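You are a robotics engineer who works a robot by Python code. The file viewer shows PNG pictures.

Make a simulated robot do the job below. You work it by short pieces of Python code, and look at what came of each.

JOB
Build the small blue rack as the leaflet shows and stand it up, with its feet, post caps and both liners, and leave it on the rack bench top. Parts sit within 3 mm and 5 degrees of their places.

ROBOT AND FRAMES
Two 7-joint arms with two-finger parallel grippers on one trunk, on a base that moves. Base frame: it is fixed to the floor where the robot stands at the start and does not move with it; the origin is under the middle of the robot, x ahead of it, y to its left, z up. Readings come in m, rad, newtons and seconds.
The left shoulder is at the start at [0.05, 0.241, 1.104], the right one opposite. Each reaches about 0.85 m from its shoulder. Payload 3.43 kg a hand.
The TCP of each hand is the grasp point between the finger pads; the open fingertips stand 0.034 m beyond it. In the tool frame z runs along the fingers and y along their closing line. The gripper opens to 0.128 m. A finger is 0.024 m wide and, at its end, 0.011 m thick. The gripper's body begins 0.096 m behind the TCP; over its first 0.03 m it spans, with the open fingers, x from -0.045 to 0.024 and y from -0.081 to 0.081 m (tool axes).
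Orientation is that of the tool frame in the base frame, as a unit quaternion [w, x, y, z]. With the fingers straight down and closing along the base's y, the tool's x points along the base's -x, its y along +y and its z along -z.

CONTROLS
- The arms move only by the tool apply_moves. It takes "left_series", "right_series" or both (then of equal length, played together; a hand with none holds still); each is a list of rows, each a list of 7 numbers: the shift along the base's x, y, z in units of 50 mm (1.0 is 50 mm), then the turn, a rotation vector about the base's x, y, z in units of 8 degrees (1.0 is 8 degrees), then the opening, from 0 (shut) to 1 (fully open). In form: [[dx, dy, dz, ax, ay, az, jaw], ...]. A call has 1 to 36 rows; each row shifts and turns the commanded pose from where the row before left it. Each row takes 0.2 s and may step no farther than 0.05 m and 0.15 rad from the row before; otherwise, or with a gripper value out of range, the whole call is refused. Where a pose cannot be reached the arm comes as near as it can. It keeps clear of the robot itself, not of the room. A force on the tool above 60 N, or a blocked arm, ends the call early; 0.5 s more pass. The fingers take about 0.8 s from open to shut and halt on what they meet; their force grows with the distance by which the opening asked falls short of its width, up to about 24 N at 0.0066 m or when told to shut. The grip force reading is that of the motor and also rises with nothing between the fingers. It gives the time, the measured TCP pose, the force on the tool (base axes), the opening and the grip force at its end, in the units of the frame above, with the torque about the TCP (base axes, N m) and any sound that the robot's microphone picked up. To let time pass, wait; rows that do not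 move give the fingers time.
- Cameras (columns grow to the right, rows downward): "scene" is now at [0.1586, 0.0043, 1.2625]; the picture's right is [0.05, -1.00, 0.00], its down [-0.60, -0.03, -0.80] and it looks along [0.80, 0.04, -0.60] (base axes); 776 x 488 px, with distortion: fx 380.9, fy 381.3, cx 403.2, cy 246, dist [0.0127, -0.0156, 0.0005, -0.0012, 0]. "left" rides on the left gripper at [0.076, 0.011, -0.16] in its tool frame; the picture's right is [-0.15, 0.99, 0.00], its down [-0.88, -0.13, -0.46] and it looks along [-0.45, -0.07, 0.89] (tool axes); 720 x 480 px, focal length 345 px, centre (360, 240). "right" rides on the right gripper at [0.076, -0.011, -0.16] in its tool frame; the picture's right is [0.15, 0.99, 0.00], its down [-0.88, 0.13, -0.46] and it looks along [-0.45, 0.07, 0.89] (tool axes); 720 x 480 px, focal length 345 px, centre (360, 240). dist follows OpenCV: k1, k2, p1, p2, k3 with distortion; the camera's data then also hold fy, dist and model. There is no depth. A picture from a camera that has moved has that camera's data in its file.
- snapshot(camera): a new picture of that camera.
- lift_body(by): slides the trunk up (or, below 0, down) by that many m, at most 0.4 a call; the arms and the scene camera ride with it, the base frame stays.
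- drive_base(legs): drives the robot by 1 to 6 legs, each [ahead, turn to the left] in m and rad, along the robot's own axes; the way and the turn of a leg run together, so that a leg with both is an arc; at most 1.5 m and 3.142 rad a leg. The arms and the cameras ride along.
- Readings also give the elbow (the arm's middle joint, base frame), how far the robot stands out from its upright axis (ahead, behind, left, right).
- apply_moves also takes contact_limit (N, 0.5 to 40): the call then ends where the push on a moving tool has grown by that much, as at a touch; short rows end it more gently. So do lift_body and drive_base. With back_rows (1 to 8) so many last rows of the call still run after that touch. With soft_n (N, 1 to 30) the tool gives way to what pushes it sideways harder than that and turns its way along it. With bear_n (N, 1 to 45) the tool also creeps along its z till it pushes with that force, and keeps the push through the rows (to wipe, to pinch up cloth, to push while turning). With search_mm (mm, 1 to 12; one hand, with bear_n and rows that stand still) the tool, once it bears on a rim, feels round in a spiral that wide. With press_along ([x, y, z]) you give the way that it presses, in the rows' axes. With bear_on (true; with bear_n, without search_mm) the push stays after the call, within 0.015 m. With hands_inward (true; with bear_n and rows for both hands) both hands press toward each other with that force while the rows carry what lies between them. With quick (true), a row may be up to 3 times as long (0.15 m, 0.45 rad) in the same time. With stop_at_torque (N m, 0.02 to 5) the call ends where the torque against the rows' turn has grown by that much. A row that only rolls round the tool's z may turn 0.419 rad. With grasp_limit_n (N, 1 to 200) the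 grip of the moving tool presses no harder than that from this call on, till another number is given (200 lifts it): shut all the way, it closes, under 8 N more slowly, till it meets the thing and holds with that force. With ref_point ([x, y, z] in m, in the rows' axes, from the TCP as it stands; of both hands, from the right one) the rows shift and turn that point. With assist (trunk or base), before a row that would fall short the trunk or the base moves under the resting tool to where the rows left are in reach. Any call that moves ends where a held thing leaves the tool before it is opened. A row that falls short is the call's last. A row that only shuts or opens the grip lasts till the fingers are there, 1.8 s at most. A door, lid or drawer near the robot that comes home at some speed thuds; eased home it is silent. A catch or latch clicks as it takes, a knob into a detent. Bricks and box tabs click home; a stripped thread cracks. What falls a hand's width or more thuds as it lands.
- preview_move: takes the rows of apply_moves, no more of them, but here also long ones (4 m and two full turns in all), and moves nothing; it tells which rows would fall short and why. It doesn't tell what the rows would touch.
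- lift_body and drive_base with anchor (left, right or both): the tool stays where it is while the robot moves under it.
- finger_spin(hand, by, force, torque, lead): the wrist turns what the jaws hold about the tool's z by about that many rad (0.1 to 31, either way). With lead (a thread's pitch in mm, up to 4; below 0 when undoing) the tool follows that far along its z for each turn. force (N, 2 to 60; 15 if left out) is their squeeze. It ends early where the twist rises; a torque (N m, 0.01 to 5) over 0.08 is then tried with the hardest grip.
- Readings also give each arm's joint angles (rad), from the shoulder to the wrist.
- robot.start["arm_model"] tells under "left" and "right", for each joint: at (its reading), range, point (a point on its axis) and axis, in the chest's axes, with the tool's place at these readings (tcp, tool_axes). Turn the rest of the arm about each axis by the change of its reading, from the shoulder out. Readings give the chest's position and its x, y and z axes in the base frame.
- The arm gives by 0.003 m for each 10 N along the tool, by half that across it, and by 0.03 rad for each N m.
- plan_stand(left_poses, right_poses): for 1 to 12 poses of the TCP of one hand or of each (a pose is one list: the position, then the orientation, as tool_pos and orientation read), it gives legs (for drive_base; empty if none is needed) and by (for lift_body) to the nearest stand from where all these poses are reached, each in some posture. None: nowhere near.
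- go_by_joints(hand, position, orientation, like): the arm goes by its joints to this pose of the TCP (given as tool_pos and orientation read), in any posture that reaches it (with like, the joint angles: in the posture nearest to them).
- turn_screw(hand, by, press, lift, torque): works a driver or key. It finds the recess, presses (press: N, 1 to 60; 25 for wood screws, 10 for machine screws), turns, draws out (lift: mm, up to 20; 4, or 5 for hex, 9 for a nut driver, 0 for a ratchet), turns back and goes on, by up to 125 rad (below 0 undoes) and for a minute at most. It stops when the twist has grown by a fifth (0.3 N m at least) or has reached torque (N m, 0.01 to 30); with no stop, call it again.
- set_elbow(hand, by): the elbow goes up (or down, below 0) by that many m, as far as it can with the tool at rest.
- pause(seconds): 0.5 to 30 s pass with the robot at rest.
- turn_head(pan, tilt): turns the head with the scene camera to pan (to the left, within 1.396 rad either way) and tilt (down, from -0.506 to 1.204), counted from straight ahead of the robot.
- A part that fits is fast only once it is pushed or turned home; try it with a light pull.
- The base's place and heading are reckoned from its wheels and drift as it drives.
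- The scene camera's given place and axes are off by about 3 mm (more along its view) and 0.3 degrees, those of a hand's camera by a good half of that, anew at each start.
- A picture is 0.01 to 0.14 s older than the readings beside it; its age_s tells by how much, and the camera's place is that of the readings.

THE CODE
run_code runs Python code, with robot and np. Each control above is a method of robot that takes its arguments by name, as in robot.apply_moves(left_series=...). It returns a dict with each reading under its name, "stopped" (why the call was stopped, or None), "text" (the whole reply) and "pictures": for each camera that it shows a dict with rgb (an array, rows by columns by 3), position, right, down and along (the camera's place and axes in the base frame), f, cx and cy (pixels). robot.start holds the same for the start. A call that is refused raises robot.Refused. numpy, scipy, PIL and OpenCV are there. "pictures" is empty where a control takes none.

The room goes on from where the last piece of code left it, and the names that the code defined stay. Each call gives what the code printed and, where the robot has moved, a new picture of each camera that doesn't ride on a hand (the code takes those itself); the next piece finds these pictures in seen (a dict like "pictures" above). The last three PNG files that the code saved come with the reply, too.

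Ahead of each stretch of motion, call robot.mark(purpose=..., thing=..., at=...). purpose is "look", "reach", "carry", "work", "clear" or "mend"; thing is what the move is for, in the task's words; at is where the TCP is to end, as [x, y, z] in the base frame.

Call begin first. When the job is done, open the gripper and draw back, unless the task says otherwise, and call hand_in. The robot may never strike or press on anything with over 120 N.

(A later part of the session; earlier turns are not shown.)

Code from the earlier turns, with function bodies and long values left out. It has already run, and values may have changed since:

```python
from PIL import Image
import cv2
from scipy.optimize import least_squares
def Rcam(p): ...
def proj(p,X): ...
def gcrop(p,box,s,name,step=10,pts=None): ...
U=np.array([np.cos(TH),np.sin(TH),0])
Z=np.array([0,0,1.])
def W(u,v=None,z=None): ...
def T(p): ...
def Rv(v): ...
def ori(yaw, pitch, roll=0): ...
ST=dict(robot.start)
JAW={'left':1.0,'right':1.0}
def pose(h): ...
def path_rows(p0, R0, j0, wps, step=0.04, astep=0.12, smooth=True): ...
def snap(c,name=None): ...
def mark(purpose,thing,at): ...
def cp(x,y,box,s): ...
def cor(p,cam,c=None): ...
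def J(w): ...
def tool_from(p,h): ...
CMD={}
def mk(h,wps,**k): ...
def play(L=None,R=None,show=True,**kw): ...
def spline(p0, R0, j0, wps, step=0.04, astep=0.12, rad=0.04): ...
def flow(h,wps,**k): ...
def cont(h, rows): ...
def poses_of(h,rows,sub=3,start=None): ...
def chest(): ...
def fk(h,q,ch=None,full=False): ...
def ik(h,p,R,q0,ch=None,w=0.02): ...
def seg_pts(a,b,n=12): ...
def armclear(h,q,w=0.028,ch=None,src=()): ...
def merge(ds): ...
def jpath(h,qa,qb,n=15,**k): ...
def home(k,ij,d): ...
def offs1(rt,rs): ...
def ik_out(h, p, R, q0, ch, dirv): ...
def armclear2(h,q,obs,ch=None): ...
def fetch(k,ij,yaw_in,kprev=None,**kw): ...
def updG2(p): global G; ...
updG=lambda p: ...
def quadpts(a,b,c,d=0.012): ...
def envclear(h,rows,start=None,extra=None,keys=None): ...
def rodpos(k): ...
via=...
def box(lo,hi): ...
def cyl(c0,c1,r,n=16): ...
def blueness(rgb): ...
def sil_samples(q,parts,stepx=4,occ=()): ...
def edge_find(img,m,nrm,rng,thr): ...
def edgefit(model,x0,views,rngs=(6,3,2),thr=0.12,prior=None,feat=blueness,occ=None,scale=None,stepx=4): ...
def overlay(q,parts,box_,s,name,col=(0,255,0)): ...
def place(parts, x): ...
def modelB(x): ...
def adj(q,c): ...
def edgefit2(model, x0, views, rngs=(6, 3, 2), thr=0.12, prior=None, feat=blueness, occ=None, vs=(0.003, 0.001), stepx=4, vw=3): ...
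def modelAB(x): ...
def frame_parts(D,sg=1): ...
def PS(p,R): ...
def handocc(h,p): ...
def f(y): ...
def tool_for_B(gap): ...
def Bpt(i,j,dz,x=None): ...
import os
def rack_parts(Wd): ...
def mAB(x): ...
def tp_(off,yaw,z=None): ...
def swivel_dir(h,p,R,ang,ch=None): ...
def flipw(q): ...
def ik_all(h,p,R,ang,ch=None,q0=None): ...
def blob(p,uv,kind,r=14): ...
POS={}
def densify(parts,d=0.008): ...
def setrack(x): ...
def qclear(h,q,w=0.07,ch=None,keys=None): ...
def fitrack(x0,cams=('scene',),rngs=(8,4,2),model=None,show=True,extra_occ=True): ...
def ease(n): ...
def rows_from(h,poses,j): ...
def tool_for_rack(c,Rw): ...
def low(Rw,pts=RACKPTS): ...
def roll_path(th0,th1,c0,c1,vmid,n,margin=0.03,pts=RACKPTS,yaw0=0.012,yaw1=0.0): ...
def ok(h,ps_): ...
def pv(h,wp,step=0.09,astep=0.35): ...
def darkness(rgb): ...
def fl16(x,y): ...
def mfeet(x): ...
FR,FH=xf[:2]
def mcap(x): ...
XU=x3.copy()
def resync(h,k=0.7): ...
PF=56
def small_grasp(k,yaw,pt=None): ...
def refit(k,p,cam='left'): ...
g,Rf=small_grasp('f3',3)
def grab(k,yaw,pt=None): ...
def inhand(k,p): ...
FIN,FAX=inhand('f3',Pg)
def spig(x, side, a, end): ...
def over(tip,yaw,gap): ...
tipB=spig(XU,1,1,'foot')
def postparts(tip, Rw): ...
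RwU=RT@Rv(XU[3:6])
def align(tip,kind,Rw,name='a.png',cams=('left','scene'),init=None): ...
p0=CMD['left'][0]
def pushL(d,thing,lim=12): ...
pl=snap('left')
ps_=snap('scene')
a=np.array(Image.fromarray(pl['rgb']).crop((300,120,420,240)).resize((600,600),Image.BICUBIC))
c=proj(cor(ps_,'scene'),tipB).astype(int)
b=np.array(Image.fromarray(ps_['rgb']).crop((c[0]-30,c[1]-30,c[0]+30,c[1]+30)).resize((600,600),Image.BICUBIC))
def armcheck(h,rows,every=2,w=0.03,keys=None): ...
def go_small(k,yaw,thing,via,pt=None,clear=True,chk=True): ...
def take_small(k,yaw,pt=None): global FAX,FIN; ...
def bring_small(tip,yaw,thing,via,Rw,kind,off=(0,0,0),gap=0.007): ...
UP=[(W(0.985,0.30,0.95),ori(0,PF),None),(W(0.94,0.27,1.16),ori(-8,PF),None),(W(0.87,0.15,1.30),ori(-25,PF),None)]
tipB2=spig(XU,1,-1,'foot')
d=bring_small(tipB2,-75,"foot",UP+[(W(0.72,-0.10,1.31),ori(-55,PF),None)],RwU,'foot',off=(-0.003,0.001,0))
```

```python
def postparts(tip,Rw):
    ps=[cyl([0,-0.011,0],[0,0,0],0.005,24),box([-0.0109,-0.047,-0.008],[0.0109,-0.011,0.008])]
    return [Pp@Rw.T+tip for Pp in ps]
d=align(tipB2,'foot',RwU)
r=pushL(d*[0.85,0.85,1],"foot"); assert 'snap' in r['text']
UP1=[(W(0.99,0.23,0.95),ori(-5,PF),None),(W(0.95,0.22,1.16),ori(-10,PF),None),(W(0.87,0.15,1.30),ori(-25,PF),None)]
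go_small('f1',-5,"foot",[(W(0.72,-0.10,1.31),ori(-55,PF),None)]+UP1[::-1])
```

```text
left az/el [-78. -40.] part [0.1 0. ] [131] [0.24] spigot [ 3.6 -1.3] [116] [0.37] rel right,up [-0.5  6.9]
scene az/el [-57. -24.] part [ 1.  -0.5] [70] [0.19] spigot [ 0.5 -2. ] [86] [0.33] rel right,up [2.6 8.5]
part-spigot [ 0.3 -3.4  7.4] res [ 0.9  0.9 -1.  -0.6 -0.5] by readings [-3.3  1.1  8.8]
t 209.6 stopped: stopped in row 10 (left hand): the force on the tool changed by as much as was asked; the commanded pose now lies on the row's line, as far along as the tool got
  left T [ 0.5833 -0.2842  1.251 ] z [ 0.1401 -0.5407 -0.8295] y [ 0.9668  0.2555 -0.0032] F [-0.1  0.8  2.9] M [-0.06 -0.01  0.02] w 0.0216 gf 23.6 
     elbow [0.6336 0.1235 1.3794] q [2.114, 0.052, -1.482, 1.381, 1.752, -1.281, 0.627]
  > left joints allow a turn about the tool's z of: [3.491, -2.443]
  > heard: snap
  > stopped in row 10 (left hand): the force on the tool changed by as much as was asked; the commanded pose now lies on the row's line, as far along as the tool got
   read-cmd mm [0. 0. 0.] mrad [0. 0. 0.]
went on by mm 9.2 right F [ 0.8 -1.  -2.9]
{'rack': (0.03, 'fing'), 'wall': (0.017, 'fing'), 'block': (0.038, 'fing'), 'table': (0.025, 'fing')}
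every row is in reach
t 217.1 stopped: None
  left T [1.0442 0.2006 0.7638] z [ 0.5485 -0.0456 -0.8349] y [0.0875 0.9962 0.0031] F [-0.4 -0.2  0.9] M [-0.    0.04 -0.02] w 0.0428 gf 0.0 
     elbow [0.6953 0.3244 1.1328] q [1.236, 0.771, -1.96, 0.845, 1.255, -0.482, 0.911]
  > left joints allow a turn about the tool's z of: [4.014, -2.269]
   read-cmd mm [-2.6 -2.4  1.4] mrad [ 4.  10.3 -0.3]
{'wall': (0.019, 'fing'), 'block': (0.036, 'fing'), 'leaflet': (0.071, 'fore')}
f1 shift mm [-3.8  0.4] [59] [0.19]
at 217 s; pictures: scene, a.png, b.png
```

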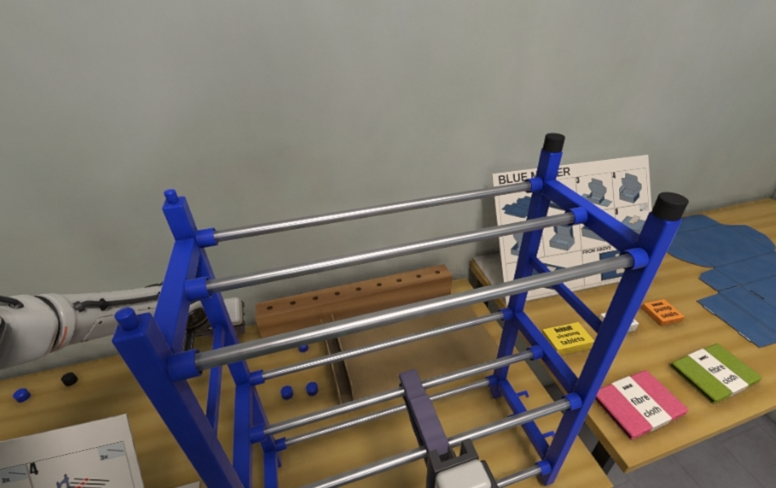

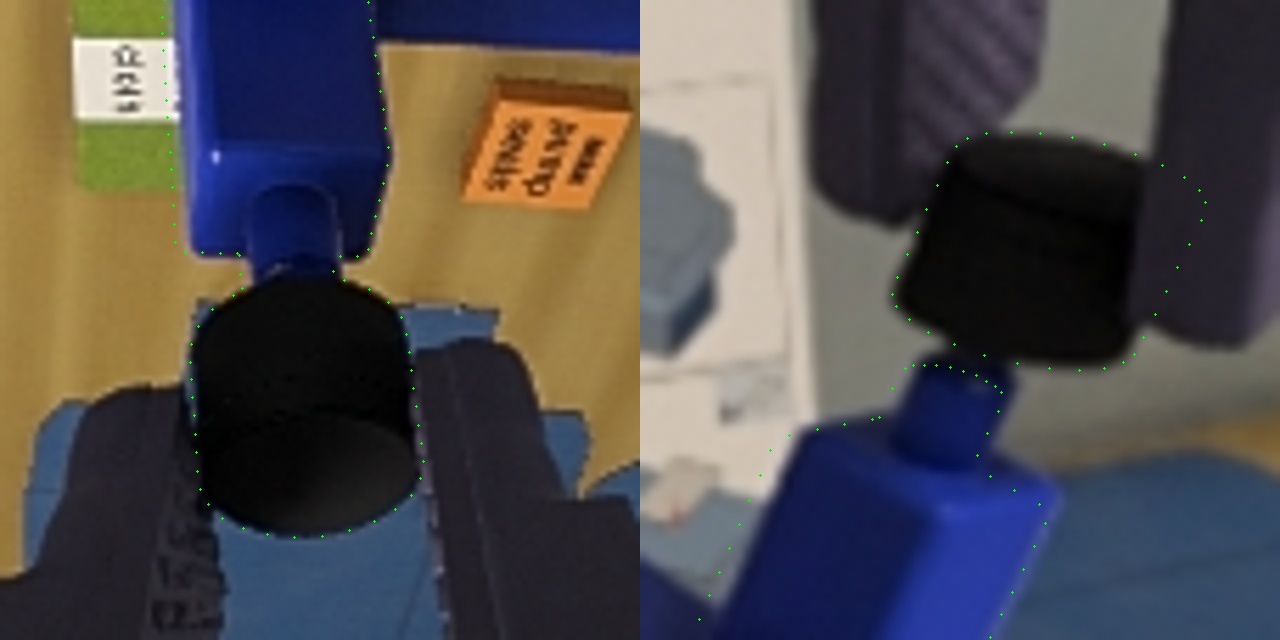

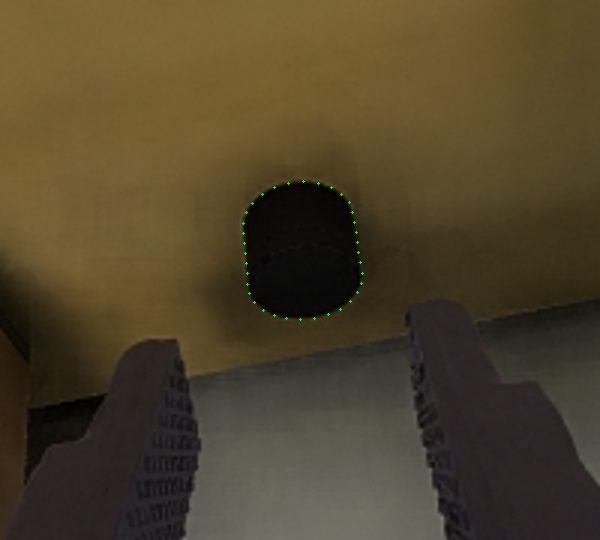

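```python
def postparts(tip,Rw,g=0.0):
    ps=[cyl([0,-0.0105,0],[0,g,0],0.0047+g,24),box([-0.010-g,-0.047,-0.0078-g],[0.010+g,-0.0105+g,0.0078+g])]
    return [Pp@Rw.T+tip for Pp in ps]
def align(tip,kind,Rw,name='a.png',cams=('left','scene'),hw_=0.5):
    pl=snap('left'); pics=[pl if c=='left' else snap(c) for c in cams]; vs=[cor(p,c) for p,c in zip(pics,cams)]
    tp,Rt=tool_from(pl,'left'); r_,h_=(FR,FH) if kind=='foot' else (0.0107,0.0152)
    c0=tp+Rt@FIN; ax=Rt@FAX; A=[];b=[];ims=[]
    for vi,q in enumerate(vs):
        dv=tip-q['position']; dv/=np.linalg.norm(dv); e1=np.cross(dv,Z); e1/=np.linalg.norm(e1); e2=np.cross(e1,dv); E=np.array([e1,e2]).T
        part=lambda d:[cyl(c0+E@d[:2],c0+E@d[:2]+h_*ax,r_,24)]
        post=lambda d:postparts(tip+E@d[:2],Rw,d[2])
        xs0=np.array([0,0,0.0002])
        xp,i2=edgefit(part,np.zeros(2),[q],rngs=(5,3,2) if vi==0 else (4,2,2),stepx=1.0,feat=darkness if kind=='foot' else blueness,thr=0.08,prior=lambda d:d/0.004,occ=[post(np.array([0,0,0.002]))] if kind=='cap' else None)
        xs,i1=edgefit(post,xs0,[q],rngs=(9,5,4,2),stepx=1.0,occ=[part(xp)],prior=lambda d:d/np.array([0.004,0.004,0.0005]))
        rel=E.T@(c0-tip)+xp-xs[:2]; A.append(E.T); b.append(rel)
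        print(cams[vi],'az/el',np.degrees([np.arctan2(*T(dv)[[1,0]]),np.arcsin(dv[2])]).round(0),'part',(xp*1000).round(1),i2['n'],i2['med'],'spigot',(xs*1000).round(1),i1['n'],i1['med'],'rel right,up',(rel*1000).round(1))
        c=proj(q,tip+[0,0,0.005]); hw=int(0.035*q['f']/((tip-q['position'])@Rcam(q)[:,2])); bx=(int(c[0])-hw,int(c[1])-hw,int(c[0])+hw,int(c[1])+hw)
        overlay(q,post(xs)+part(xp),bx,640/(2*hw),'t.png'); ims.append(np.array(Image.open('t.png').resize((640,640))))
    os.remove('t.png'); Image.fromarray(np.hstack(ims)).save(name)
    A.append(Z[None]*hw_); b.append([hw_*((c0-tip)[2]-0.0007)])
    A=np.vstack(A); b=np.concatenate(b); d=np.linalg.lstsq(A,b,rcond=None)[0]
    print('part-spigot',(T(d)*1000).round(1),'res',((A@d-b)*1000).round(1),'by readings',(T(c0-tip)*1000).round(1))
    return T(d)*1000
take_small('f1',-5)
tipA=spig(XU,-1,1,'foot')
d=bring_small(tipA,-55,"foot",[(W(0.99,0.23,0.95),ori(-5,PF),None),(W(0.94,0.22,1.16),ori(-15,PF),None),(W(0.84,0.16,1.295),ori(-40,PF),None)],RwU,'foot',off=(-0.002,0.001,0))
```

```text
t 219.3 stopped: None
  left T [1.0424 0.2049 0.7411] z [ 0.5465 -0.0448 -0.8363] y [0.0856 0.9963 0.0026] F [-1.1 -0.4  0. ] M [0.01 0.02 0.03] w 0.0215 gf 24.0 
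     elbow [0.6913 0.3131 1.1138] q [1.168, 0.726, -1.936, 0.749, 1.295, -0.436, 0.86]
  > left joints allow a turn about the tool's z of: [3.84, -2.269]
   read-cmd mm [-2.5 -0.2  1.7] mrad [ 3.7 12.8  1.6]
in hand fw,lat,down [11.4 -1.1] 35.8 [87] [0.17]
{'wall': (0.023, 'fing'), 'block': (0.054, 'fing'), 'table': (0.021, 'fing'), 'leaflet': (0.078, 'cam'), 'rack': (0.008, 'fing')}
ok
t 223.7 stopped: None
  left T [0.7458 0.1268 1.2643] z [ 0.3138 -0.4368 -0.843 ] y [0.8206 0.5714 0.0093] F [-0.3 -0.3 -0.1] M [ 0.03 -0.   -0.01] w 0.0215 gf 24.1 
     elbow [0.6155 0.4694 1.2915] q [2.292, 1.276, -1.492, 1.997, 1.902, -1.632, 0.375]
  > left joints allow a turn about the tool's z of: [3.316, -2.618]
   read-cmd mm [ 1.4 -2.2 -1.7] mrad [15.4  1.  -2.5]
{'rack': (0.01, 'fing')}
left az/el [-59. -40.] part [ 0.1 -0. ] [123] [0.28] spigot [ 0.5 -3.4 -0. ] [100] [0.17] rel right,up [-0.6  7.6]
scene az/el [ 16. -23.] part [3.4 0.7] [38] [0.13] spigot [-0.2 -1.8  0.1] [102] [0.13] rel right,up [5.1 6.5]
part-spigot [ 3.6 -4.3  5.4] res [-0.2  0.1 -0.  -0.7  1. ] by readings [ 0.9 -1.3  4.1]
at 224 s; pictures: scene, a.png
```

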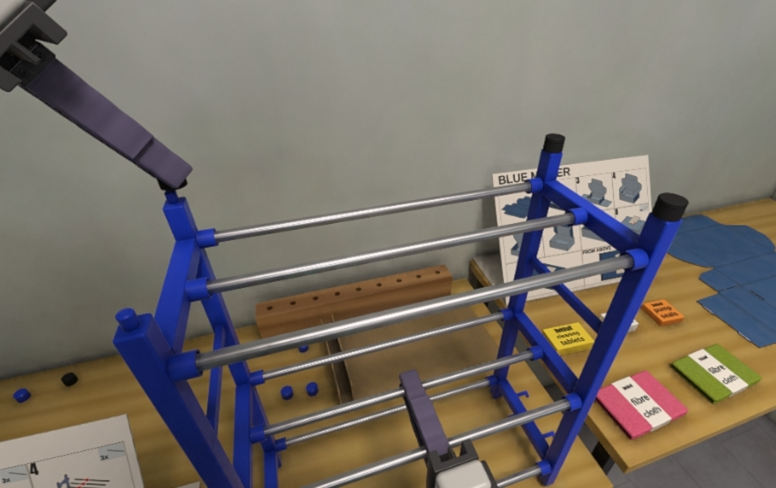

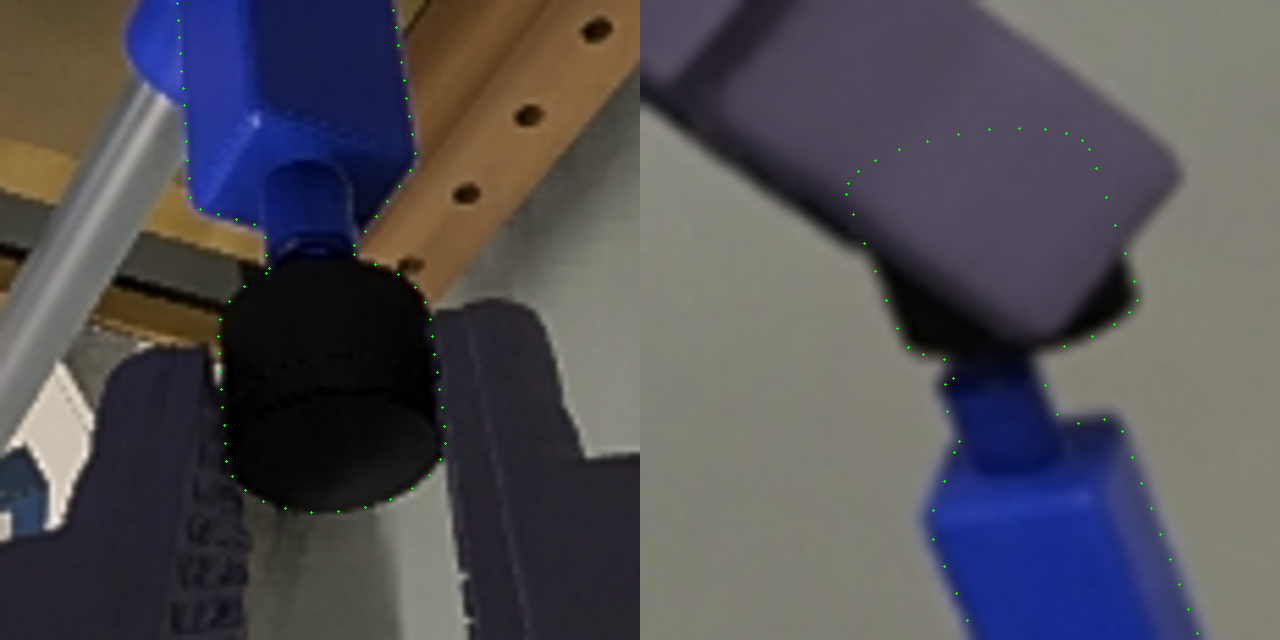

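```python
def pushL(d,thing,lim=12):
    p0=CMD['left'][0]; z0=pose('left')[0][2]; c=W(-d[0]/1000,-d[1]/1000,0); gap=d[2]/1000
    mark("work",thing,p0+c-[0,0,gap+0.01])
    r=play(L=mk('left',[(p0+c-[0,0,max(gap-0.005,0.0005)],None,None,0.004),(p0+c-[0,0,gap+0.019],None,None,0.003)]),contact_limit=lim)
    print('went on by mm',round((z0-pose('left')[0][2]-gap)*1000,1),'right F',T(ST['right_ft_force']).round(1))
    return r
r=pushL(d,"foot"); assert 'snap' in r['text']
# way to the last foot
g,Rf=small_grasp('f4',22)
via=[(W(0.84,0.22,1.29),ori(-25,PF),None),(W(0.95,0.42,1.12),ori(10,PF),None),(W(1.01,0.49,0.92),ori(22,PF),None)]
print(pv('left',[(CMD['left'][0]+[0,0,0.03],None,None)]+via+[(g,Rf,None)]))
for ang in(0,30,60):
    q,e1,e2=ik_out('left',g,Rf,[1.2,0.9,-2.0,0.9,1.1,-0.4,1.1],None,swivel_dir('left',g,Rf,ang)); print(ang,q.round(2),round(e1,4),qclear('left',q,0.038),T(fk('left',q,full=True)[2][3]))
print(ST['chest position'])
```

```text
t 225.9 stopped: stopped in row 8 (left hand): the force on the tool changed by as much as was asked; the commanded pose now lies on the row's line, as far along as the tool got
  left T [0.7406 0.1324 1.2601] z [ 0.3231 -0.4431 -0.8362] y [0.8175 0.5758 0.0108] F [0.  0.  0.3] M [-0.01  0.01 -0.03] w 0.0216 gf 24.3 
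     elbow [0.6104 0.4762 1.2844] q [2.278, 1.311, -1.477, 2.037, 1.897, -1.623, 0.382]
  > left joints allow a turn about the tool's z of: [3.316, -2.618]
  > stopped in row 8 (left hand): the force on the tool changed by as much as was asked; the commanded pose now lies on the row's line, as far along as the tool got
   read-cmd mm [0. 0. 0.] mrad [0. 0. 0.]
went on by mm -1.2 right F [ 0.9 -0.  -1.8]
Traceback (most recent call last):
  File "code94", line 8, in <module>
    r=pushL(d,"foot"); assert 'snap' in r['text']
                              ^^^^^^^^^^^^^^^^^^^
AssertionError
at 226 s; pictures: scene
```

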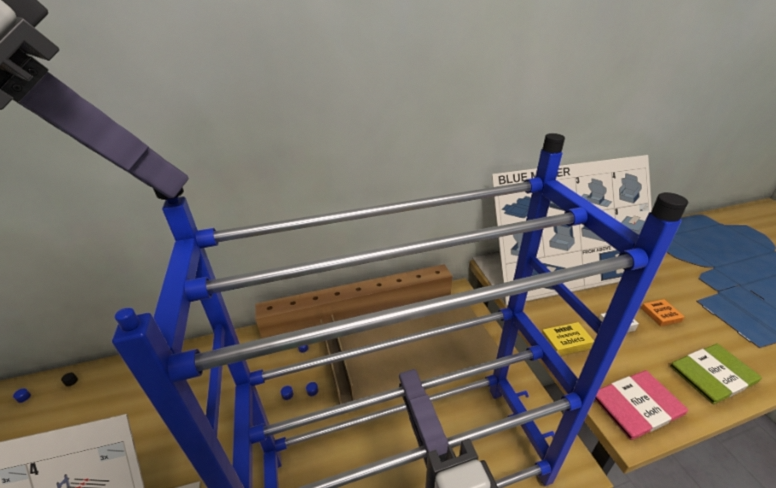

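```python
d=align(tipA,'foot',RwU)
```

```text
left az/el [-58. -37.] part [-0.2  0.8] [128] [0.45] spigot [ 1.  -3.5  0. ] [75] [0.14] rel right,up [1.  0.2]
scene az/el [ 16. -23.] part [4.1 0.5] [36] [0.25] spigot [-0.5 -1.9  0.1] [87] [0.08] rel right,up [-0.   0.2]
part-spigot [-0.8 -0.3  0.1] res [-0.2 -0.1  0.1 -0.4  0.9] by readings [-4.8  3.4 -0.9]
at 226 s; pictures: a.png
```

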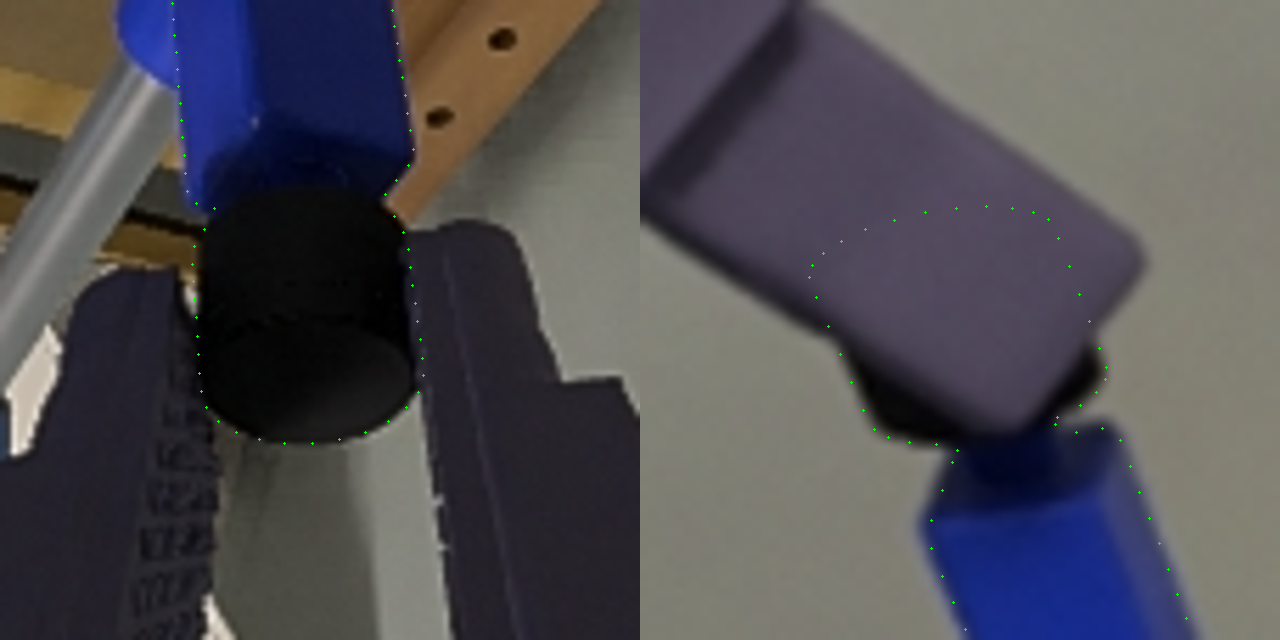

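```python
p0,R0=CMD['left']; lat=R0[:,1]
c=0.0011*lat; piv=p0+R0@FIN
dR=Rv(np.radians(1.5)*lat); p1=piv+dR@(p0-piv)
print(T(dR@Z))
mark("mend","foot",p0+c-[0,0,0.01])
r=play(L=mk('left',[(p1+c+[0,0,0.002],dR@R0,None,0.002)]))
FAX=CMD['left'][1].T@Z
d=align(tipA,'foot',RwU)
```

```text
[ 0.0151 -0.0214  0.9997]
t 226.4 stopped: None
  left T [0.7417 0.1321 1.2599] z [ 0.301  -0.4244 -0.854 ] y [0.82   0.5723 0.0046] F [-0.2  0.   0. ] M [0.02 0.03 0.01] w 0.0216 gf 23.7 
     elbow [0.6162 0.4698 1.2876] q [2.278, 1.285, -1.478, 2.005, 1.911, -1.651, 0.38]
  > left joints allow a turn about the tool's z of: [3.316, -2.618]
   read-cmd mm [-0.3 -0.1 -2.5] mrad [ 2.2  9.1 -4.3]
left az/el [-58. -39.] part [-0.3  0.9] [127] [0.39] spigot [ 1.7 -2.4  0. ] [73] [0.12] rel right,up [0.5 0.5]
scene az/el [ 16. -23.] part [ 3.2 -0. ] [38] [0.13] spigot [-0.3 -1.9  0.1] [90] [0.08] rel right,up [-0.3  0.7]
part-spigot [-0.5  0.1  0.8] res [-0.1 -0.2  0.1 -0.2  0.6] by readings [-4.6  2.7  0.3]
at 226 s; pictures: scene, a.png
```

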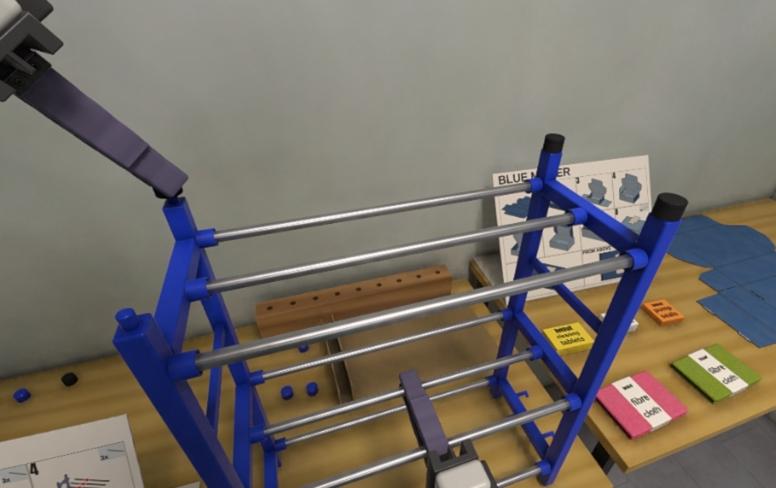

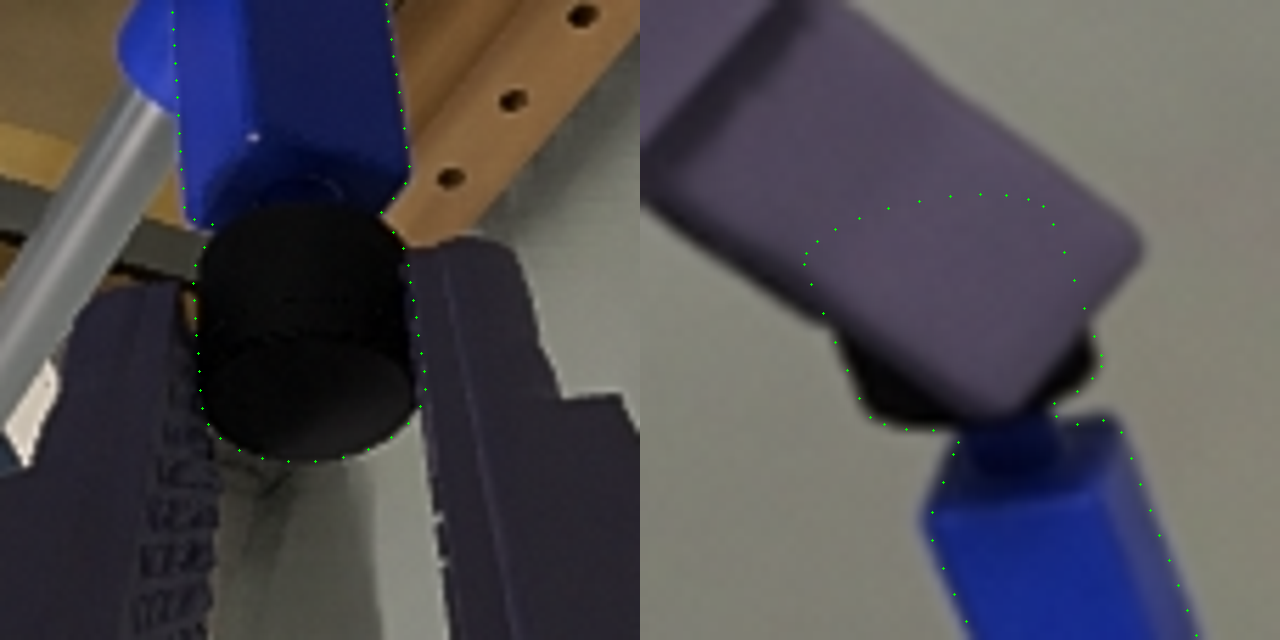

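```python
z0=pose('left')[0][2]
r=play(L=[[0,0,0,0,0,0,0]]*4,bear_n=13,search_mm=3,press_along=[0,0,-1])
print('sunk',(z0-pose('left')[0][2])*1000)
def closeup(tip):
    pl=snap('left'); ps_=snap('scene')
    a=np.array(Image.fromarray(pl['rgb']).crop((300,120,420,240)).resize((600,600),Image.BICUBIC)); c=proj(cor(ps_,'scene'),tip).astype(int)
    b=np.array(Image.fromarray(ps_['rgb']).crop((c[0]-36,c[1]-36,c[0]+36,c[1]+36)).resize((600,600),Image.BICUBIC)); Image.fromarray(np.hstack([a,b])).save('a.png')
closeup(tipA)
```

```text
t 228.6 stopped: stopped in row 4 (left hand): it sank and bears again, or is held from two sides; the commanded pose is now the measured one
  left T [0.7437 0.1319 1.251 ] z [ 0.31   -0.4428 -0.8413] y [0.8208 0.5712 0.0018] F [ 0.1 -0.   0. ] M [-0.05 -0.03  0.02] w 0.0215 gf 23.8 
     elbow [0.6121 0.4762 1.2785] q [2.25, 1.325, -1.475, 2.044, 1.892, -1.609, 0.37]
  > left joints allow a turn about the tool's z of: [3.316, -2.618]
  > the left tool went since the first touch: [0.0009, 0.0006, -0.0016]
  > heard: snap
  > stopped in row 4 (left hand): it sank and bears again, or is held from two sides; the commanded pose is now the measured one
   read-cmd mm [0. 0. 0.] mrad [0. 0. 0.]
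sunk 8.90000000000013
at 229 s; pictures: scene, a.png
```

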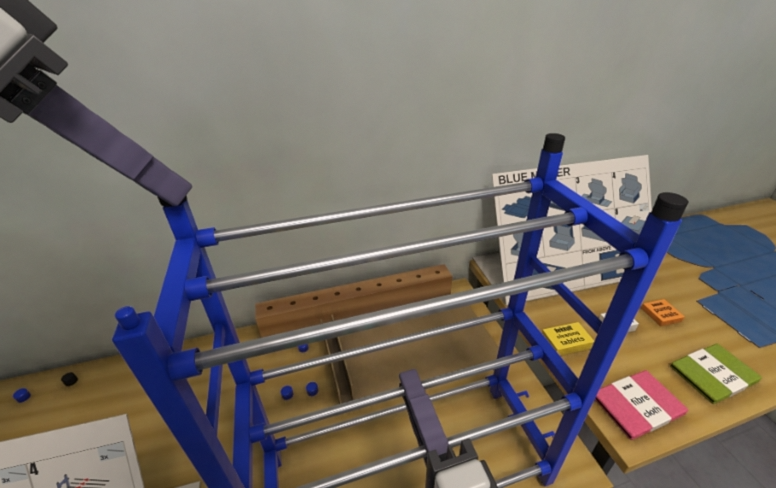

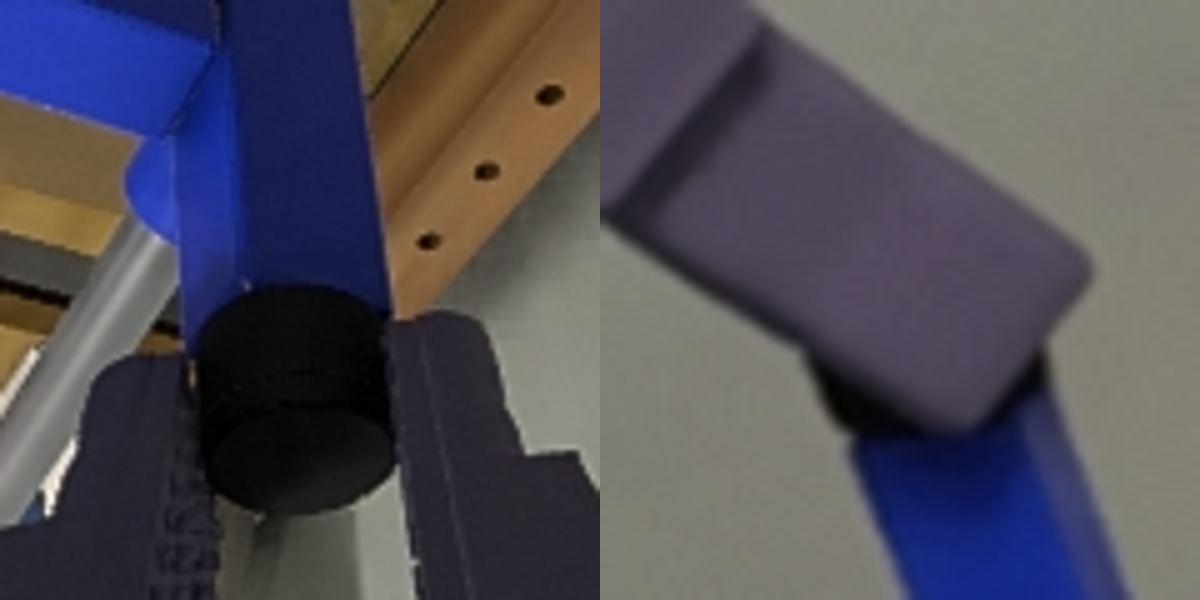

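```python
for k in('f4','c4'): POS[k]=POS[k]+W(-0.003,0,0)
print(ST['chest position'],ST['trunk travel left (down, up)'])
cz=ST['chest position'][2]; chb=chest()
for k,yaw in(('f4',22),('c4',28)):
  for pt in(56,48):
    g,Rf=small_grasp(k,yaw,pt)
    via=[(W(0.84,0.22,1.29),ori(-25,pt),None),(W(0.95,0.42,1.12),ori(10,pt),None),(g+W(-0.02,0,0.18),Rf,None)]
    print(k,pt,pv('left',[(CMD['left'][0]+[0,0,0.03],None,None)]+via+[(g,Rf,None)]))
    for dz in(0,-0.07,-0.14):
        ch=(chb[0]+[0,0,dz],chb[1]); o=[]
        for ang in(25,60):
            q,e1,e2=ik_out('left',g,Rf,[1.2,0.9,-2.0,0.9,1.1,-0.4,1.1],ch,swivel_dir('left',g,Rf,ang,ch)); o.append((ang,round(q[3],2),round(e1,4),qclear('left',q,0.038,ch,keys=['leaflet'])))
        print('   ',dz,o)
```

```text
[0.2306, 0.1062, 1.2182] [-0.389, 0.012]
f4 56 13: row 13 (row 13: the arm is stretched; short by 0.016 m and 0.0 rad; the last pose is in reach with the trunk moved by -0.0
    0 [(25, np.float64(0.2), np.float64(0.0075), {'leaflet': (0.028, 'fore')}), (60, np.float64(0.2), np.float64(0.0075), {'leaflet': (0.029, 'fore')})]
    -0.07 [(25, np.float64(0.63), np.float64(0.0), {'leaflet': (0.036, 'fore')}), (60, np.float64(0.63), np.float64(0.0001), {'leaflet': (0.043, 'fore')})]
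    -0.14 [(25, np.float64(0.86), np.float64(0.0), {'leaflet': (0.025, 'fore')}), (60, np.float64(0.86), np.float64(0.0001), {'leaflet': (0.028, 'fore')})]
f4 48 ok
    0 [(25, np.float64(0.44), np.float64(0.0), {'leaflet': (0.018, 'fore')}), (60, np.float64(0.43), np.float64(0.0), {'leaflet': (0.023, 'fore')})]
    -0.07 [(25, np.float64(0.85), np.float64(0.0), {'leaflet': (0.021, 'fore')}), (60, np.float64(0.85), np.float64(0.0001), {'leaflet': (0.026, 'fore')})]
    -0.14 [(25, np.float64(1.05), np.float64(0.0), {'leaflet': (0.008, 'fore')}), (60, np.float64(1.05), np.float64(0.0001), {'leaflet': (0.008, 'fore')})]
c4 56 13: row 13 (row 13: the arm is stretched; short by 0.059 m and 0.0 rad; the last pose is in reach with the trunk moved by -0.1
    0 [(25, np.float64(0.18), np.float64(0.0222), {'leaflet': (0.018, 'fore')}), (60, np.float64(0.18), np.float64(0.0222), {'leaflet': (0.019, 'fore')})]
    -0.07 [(25, np.float64(0.24), np.float64(0.001), {'leaflet': (0.013, 'fore')}), (60, np.float64(0.24), np.float64(0.001), {'leaflet': (0.016, 'fore')})]
    -0.14 [(25, np.float64(0.65), np.float64(0.0), {'leaflet': (0.013, 'fore')}), (60, np.float64(0.64), np.float64(0.0001), {'leaflet': (0.018, 'fore')})]
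c4 48 13: row 13 (row 13: the arm is stretched; short by 0.019 m and 0.0 rad; the last pose is in reach with the trunk moved by -0.1
    0 [(25, np.float64(0.19), np.float64(0.0101), {'leaflet': (0.0, 'fore')}), (60, np.float64(0.19), np.float64(0.0101), {'leaflet': (0.001, 'fore')})]
    -0.07 [(25, np.float64(0.64), np.float64(0.0), {'leaflet': (0.01, 'fore')}), (60, np.float64(0.64), np.float64(0.0001), {'leaflet': (0.015, 'fore')})]
    -0.14 [(25, np.float64(0.89), np.float64(0.0), {'leaflet': (0.0, 'fore')}), (60, np.float64(0.89), np.float64(0.0001), {'leaflet': (0.0, 'fore')})]
at 229 s; pictures: scene
```

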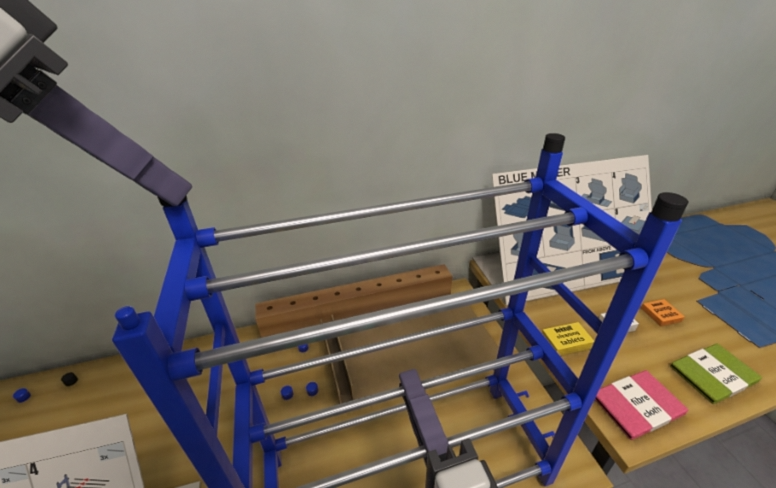

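```python
PF=49
g,Rf=small_grasp('f4',22)
via=[(W(0.84,0.22,1.29),ori(-25,52),None),(W(0.96,0.42,1.12),ori(10,PF),None),(g+W(-0.015,0,0.18),Rf,None)]
print(pv('left',[(CMD['left'][0]+[0,0,0.03],None,None)]+via+[(g-[0,0,0.003]+0.003*U,Rf,None)]))
go_small('f4',22,"foot",via)
qn=np.array(ST['left_joint angles']); qq,e1,e2=ik('left',small_grasp('f4',22)[0],Rf,qn); print(qq,e1,qclear('left',qq,0.038))
```

```text
ok
{'rack': (0.024, 'fing'), 'wall': (0.019, 'fing'), 'leaflet': (0.068, 'cam'), 'table': (0.025, 'fing')}
every row is in reach
t 235.1 stopped: None
  left T [1.0356 0.5081 0.7596] z [ 0.6101  0.2477 -0.7526] y [-0.3742  0.9273  0.0018] F [-0.2  0.5  0.3] M [-0.01  0.   -0.01] w 0.0378 gf 0.1 
     elbow [0.6616 0.4044 1.1217] q [1.052, 1.019, -2.07, 0.588, 1.489, -0.229, 1.002]
  > left joints allow a turn about the tool's z of: [4.014, -2.094]
   read-cmd mm [-2.5 -0.3 -1.4] mrad [ 2.9 -2.3 -0.4]
{'wall': (0.019, 'fing'), 'leaflet': (0.037, 'fore')}
f4 shift mm [-0.5 -0.4] [58] [0.29]
[ 0.912   0.9312 -1.8746  0.4044  1.7109 -0.2376  0.6842] 0.00013896099950049285 {'wall': (0.019, 'fing'), 'leaflet': (0.017, 'fore')}
at 235 s; pictures: scene, b.png
```

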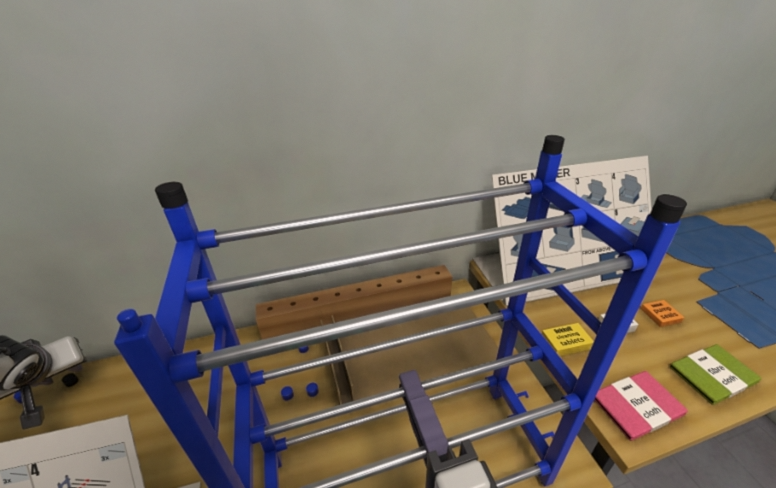

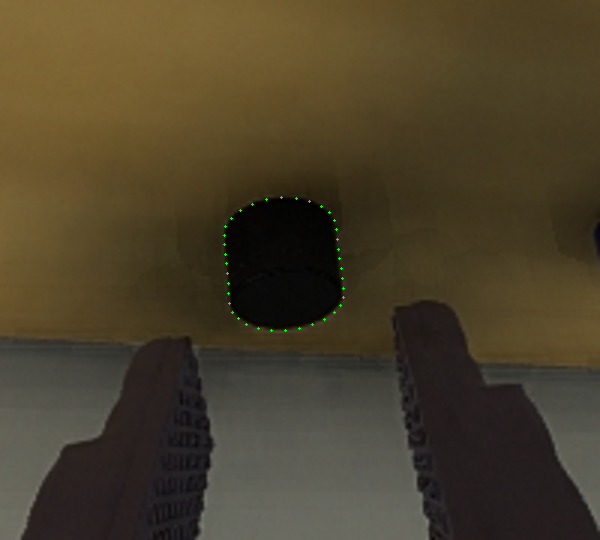

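```python
take_small('f4',22)
tipA2=spig(XU,-1,-1,'foot')
d=bring_small(tipA2,-88,"foot",[(W(1.01,0.49,0.93),None,None),(W(0.95,0.42,1.14),ori(5,PF),None),(W(0.83,0.24,1.295),ori(-45,PF),None),(W(0.68,0.15,1.305),ori(-80,PF),None)],RwU,'foot',off=(-0.003,0.002,0))
```

```text
t 237.4 stopped: None
  left T [1.038  0.5091 0.7386] z [ 0.6079  0.2479 -0.7544] y [-0.3756  0.9268  0.0018] F [-0.9  0.  -0.1] M [-0.   -0.01  0.  ] w 0.0217 gf 23.9 
     elbow [0.6561 0.3834 1.0878] q [0.901, 0.916, -1.861, 0.372, 1.765, -0.241, 0.621]
  > left joints allow a turn about the tool's z of: [3.665, -2.443]
   read-cmd mm [-1.3  0.8 -1.4] mrad [1.9 0.2 1.1]
in hand fw,lat,down [11.8 -0.8] 33.1 [83] [0.36]
{'wall': (0.021, 'fing'), 'table': (0.023, 'fing'), 'leaflet': (0.063, 'cam'), 'rack': (0.007, 'fing')}
ok
t 243.5 stopped: None
  left T [0.5845 0.1318 1.2614] z [ 0.0221 -0.6607 -0.7503] y [ 0.9993  0.0366 -0.0028] F [ 0.1 -0.4  3.5] M [-0.06  0.01 -0.03] w 0.0217 gf 24.2 
     elbow [0.5724 0.5177 1.2446] q [2.068, 1.538, -1.051, 2.32, 2.368, -1.508, 0.058]
  > left joints allow a turn about the tool's z of: [2.967, -2.793]
   read-cmd mm [-1.  -0.  -2.1] mrad [-6.5  4.2  1.7]
{'rack': (0.006, 'fing')}
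left az/el [-91. -31.] part [-0.2 -0.3] [126] [0.41] spigot [-0.5  0.1  0.2] [110] [0.14] rel right,up [2.5 2.6]
scene az/el [ 27. -36.] part [ 4.3 -3.7] [17] [0.32] spigot [ 3.5 -2.2  2.9] [71] [0.08] rel right,up [-0.6  0.4]
part-spigot [-2.6 -0.8  2.5] res [ 0.1 -0.   0.   0.1 -0.2] by readings [-2.2  0.3  3.7]
at 243 s; pictures: scene, a.png
```

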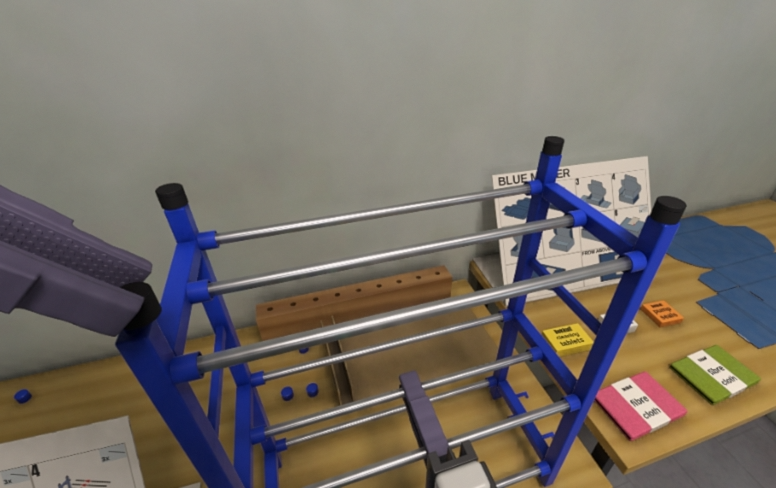

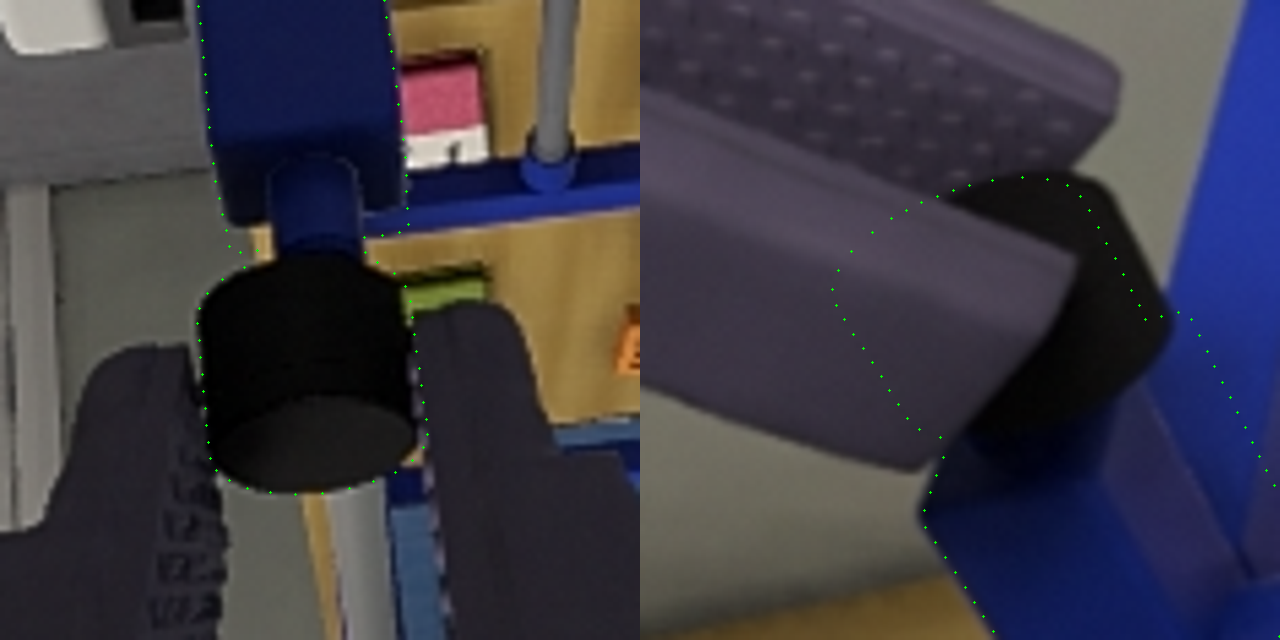

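```python
def bright(p,g=0.55):
    q=dict(p); q['rgb']=(255*(p['rgb']/255.)**g).astype(np.uint8); return q
pl,ps_=snap('left'),snap('scene')
gcrop(bright(pl),(320,120,400,230),7,'a.png'); gcrop(bright(ps_),(100,270,180,360),8,'b.png')
print(T(tool_from(pl,'left')[0]))
```

```text
[0.5864 0.1303 1.2601]
at 243 s; pictures: a.png, b.png
```

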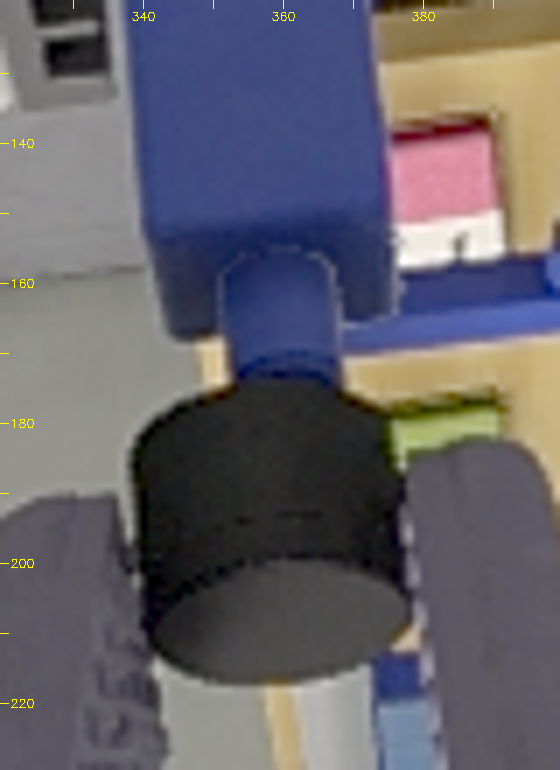

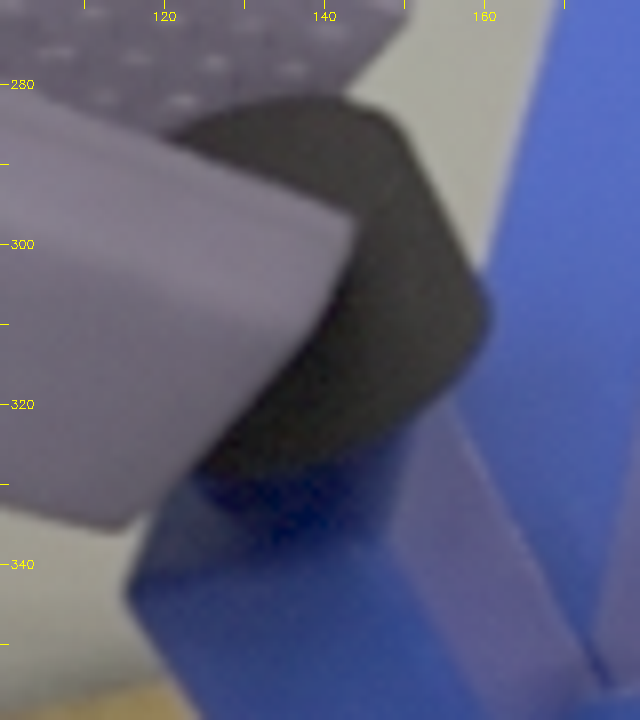

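```python
def manual(tip,Rw,views,kind='foot',tilt=False,gapprior=None):
    # views: (q, box0, s, {corner:(x,y)}, [silhouette pts]); corners keyed by (su,sv) signs in bench axes
    r_,h_=(FR-0.0001,FH) if kind=='foot' else (0.0105,0.015)
    def f(x):
        res=[]; ax=Rv(W(x[3],x[4],0))@Z
        for i,(q,b,s,cs,sil) in enumerate(views):
            sh=x[5+2*i:7+2*i]; k=q['f']/np.linalg.norm(tip-q['position'])/1000
            for (su,sv),uv in cs.items(): res+=list((proj(q,tip+W(su*0.0098,sv*0.0075,-0.0105))+sh-cp(*uv,b,s))/k)
            c=tip+W(x[:3]); hull=cv2.convexHull(((proj(q,cyl(c,c+h_*ax,r_,48))+sh)*100).astype(np.float32))
            res+=[cv2.pointPolygonTest(hull,tuple(float(v)*100 for v in cp(*uv,b,s)),True)/100/k for uv in sil]
        res+=list(x[3:5]/(0.05 if tilt else 0.005)*0.3)
        if gapprior is not None: res.append((x[2]-gapprior)*1000*0.3)
        return np.array(res)
    x0=np.r_[0,0,0.003,0,0,np.zeros(2*len(views))]
    s=least_squares(f,x0,x_scale=np.r_[[0.001]*3,0.02,0.02,np.ones(2*len(views))],diff_step=None,jac=lambda x:np.array([(f(x+e)-f(x-e))/(2*e.sum()) for e in np.diag(np.r_[[0.0002]*3,0.005,0.005,0.3*np.ones(2*len(views))])]).T)
    print('part-spigot',(s.x[:3]*1000).round(1),'tilt deg',np.degrees(s.x[3:5]).round(1),'rms',np.sqrt(np.mean(s.fun**2)).round(2)); return s.x[:3]*1000
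vw=[(cor(pl,'left'),(320,120),7,{(-1,1):(145,225),(1,1):(385,205),(-1,-1):(170,338),(1,-1):(397,318)},[(133,465),(160,418),(210,388),(280,377),(350,393),(138,560),(147,640),(200,677),(265,686),(340,673),(405,630),(405,540)]),
    (cor(ps_,'scene'),(100,270),8,{(-1,1):(125,592),(-1,-1):(387,535)},[(493,318),(470,368),(400,428),(330,462),(260,477),(205,470),(420,165),(460,245),(300,96),(350,100),(220,112),(170,135)])]
d=manual(tipA2,RwU,vw); d2=manual(tipA2,RwU,vw,tilt=True)
```

```text
part-spigot [-3.1 -7.5  2.1] tilt deg [-0.2 -0.1] rms 0.51
part-spigot [-3.  -7.8  2.1] tilt deg [-2.3 -0.8] rms 0.5
at 243 s; pictures: none, as the robot has not moved
```

```python
p0=CMD['left'][0]
r=play(L=mk('left',[(p0+[0,0,0.003],None,None),(p0+W(0.0028,0.0072,0.003),None,None,0.004)]))
pl,ps_=snap('left'),snap('scene')
gcrop(bright(pl),(320,120,400,230),7,'a.png'); gcrop(bright(ps_),(90,260,170,350),8,'b.png')
```

```text
t 244.3 stopped: None
  left T [0.5864 0.139  1.2632] z [ 0.0247 -0.6577 -0.7529] y [ 0.9992  0.0398 -0.0021] F [-0.4 -1.1 -0.3] M [-0.03 -0.01  0.03] w 0.0217 gf 24.4 
     elbow [0.5721 0.5164 1.2412] q [2.068, 1.552, -1.044, 2.3, 2.381, -1.534, 0.038]
  > left joints allow a turn about the tool's z of: [2.967, -2.967]
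   read-cmd mm [-1.9 -0.  -3.3] mrad [-2.5  3.6  4.9]
at 244 s; pictures: scene, a.png, b.png
```

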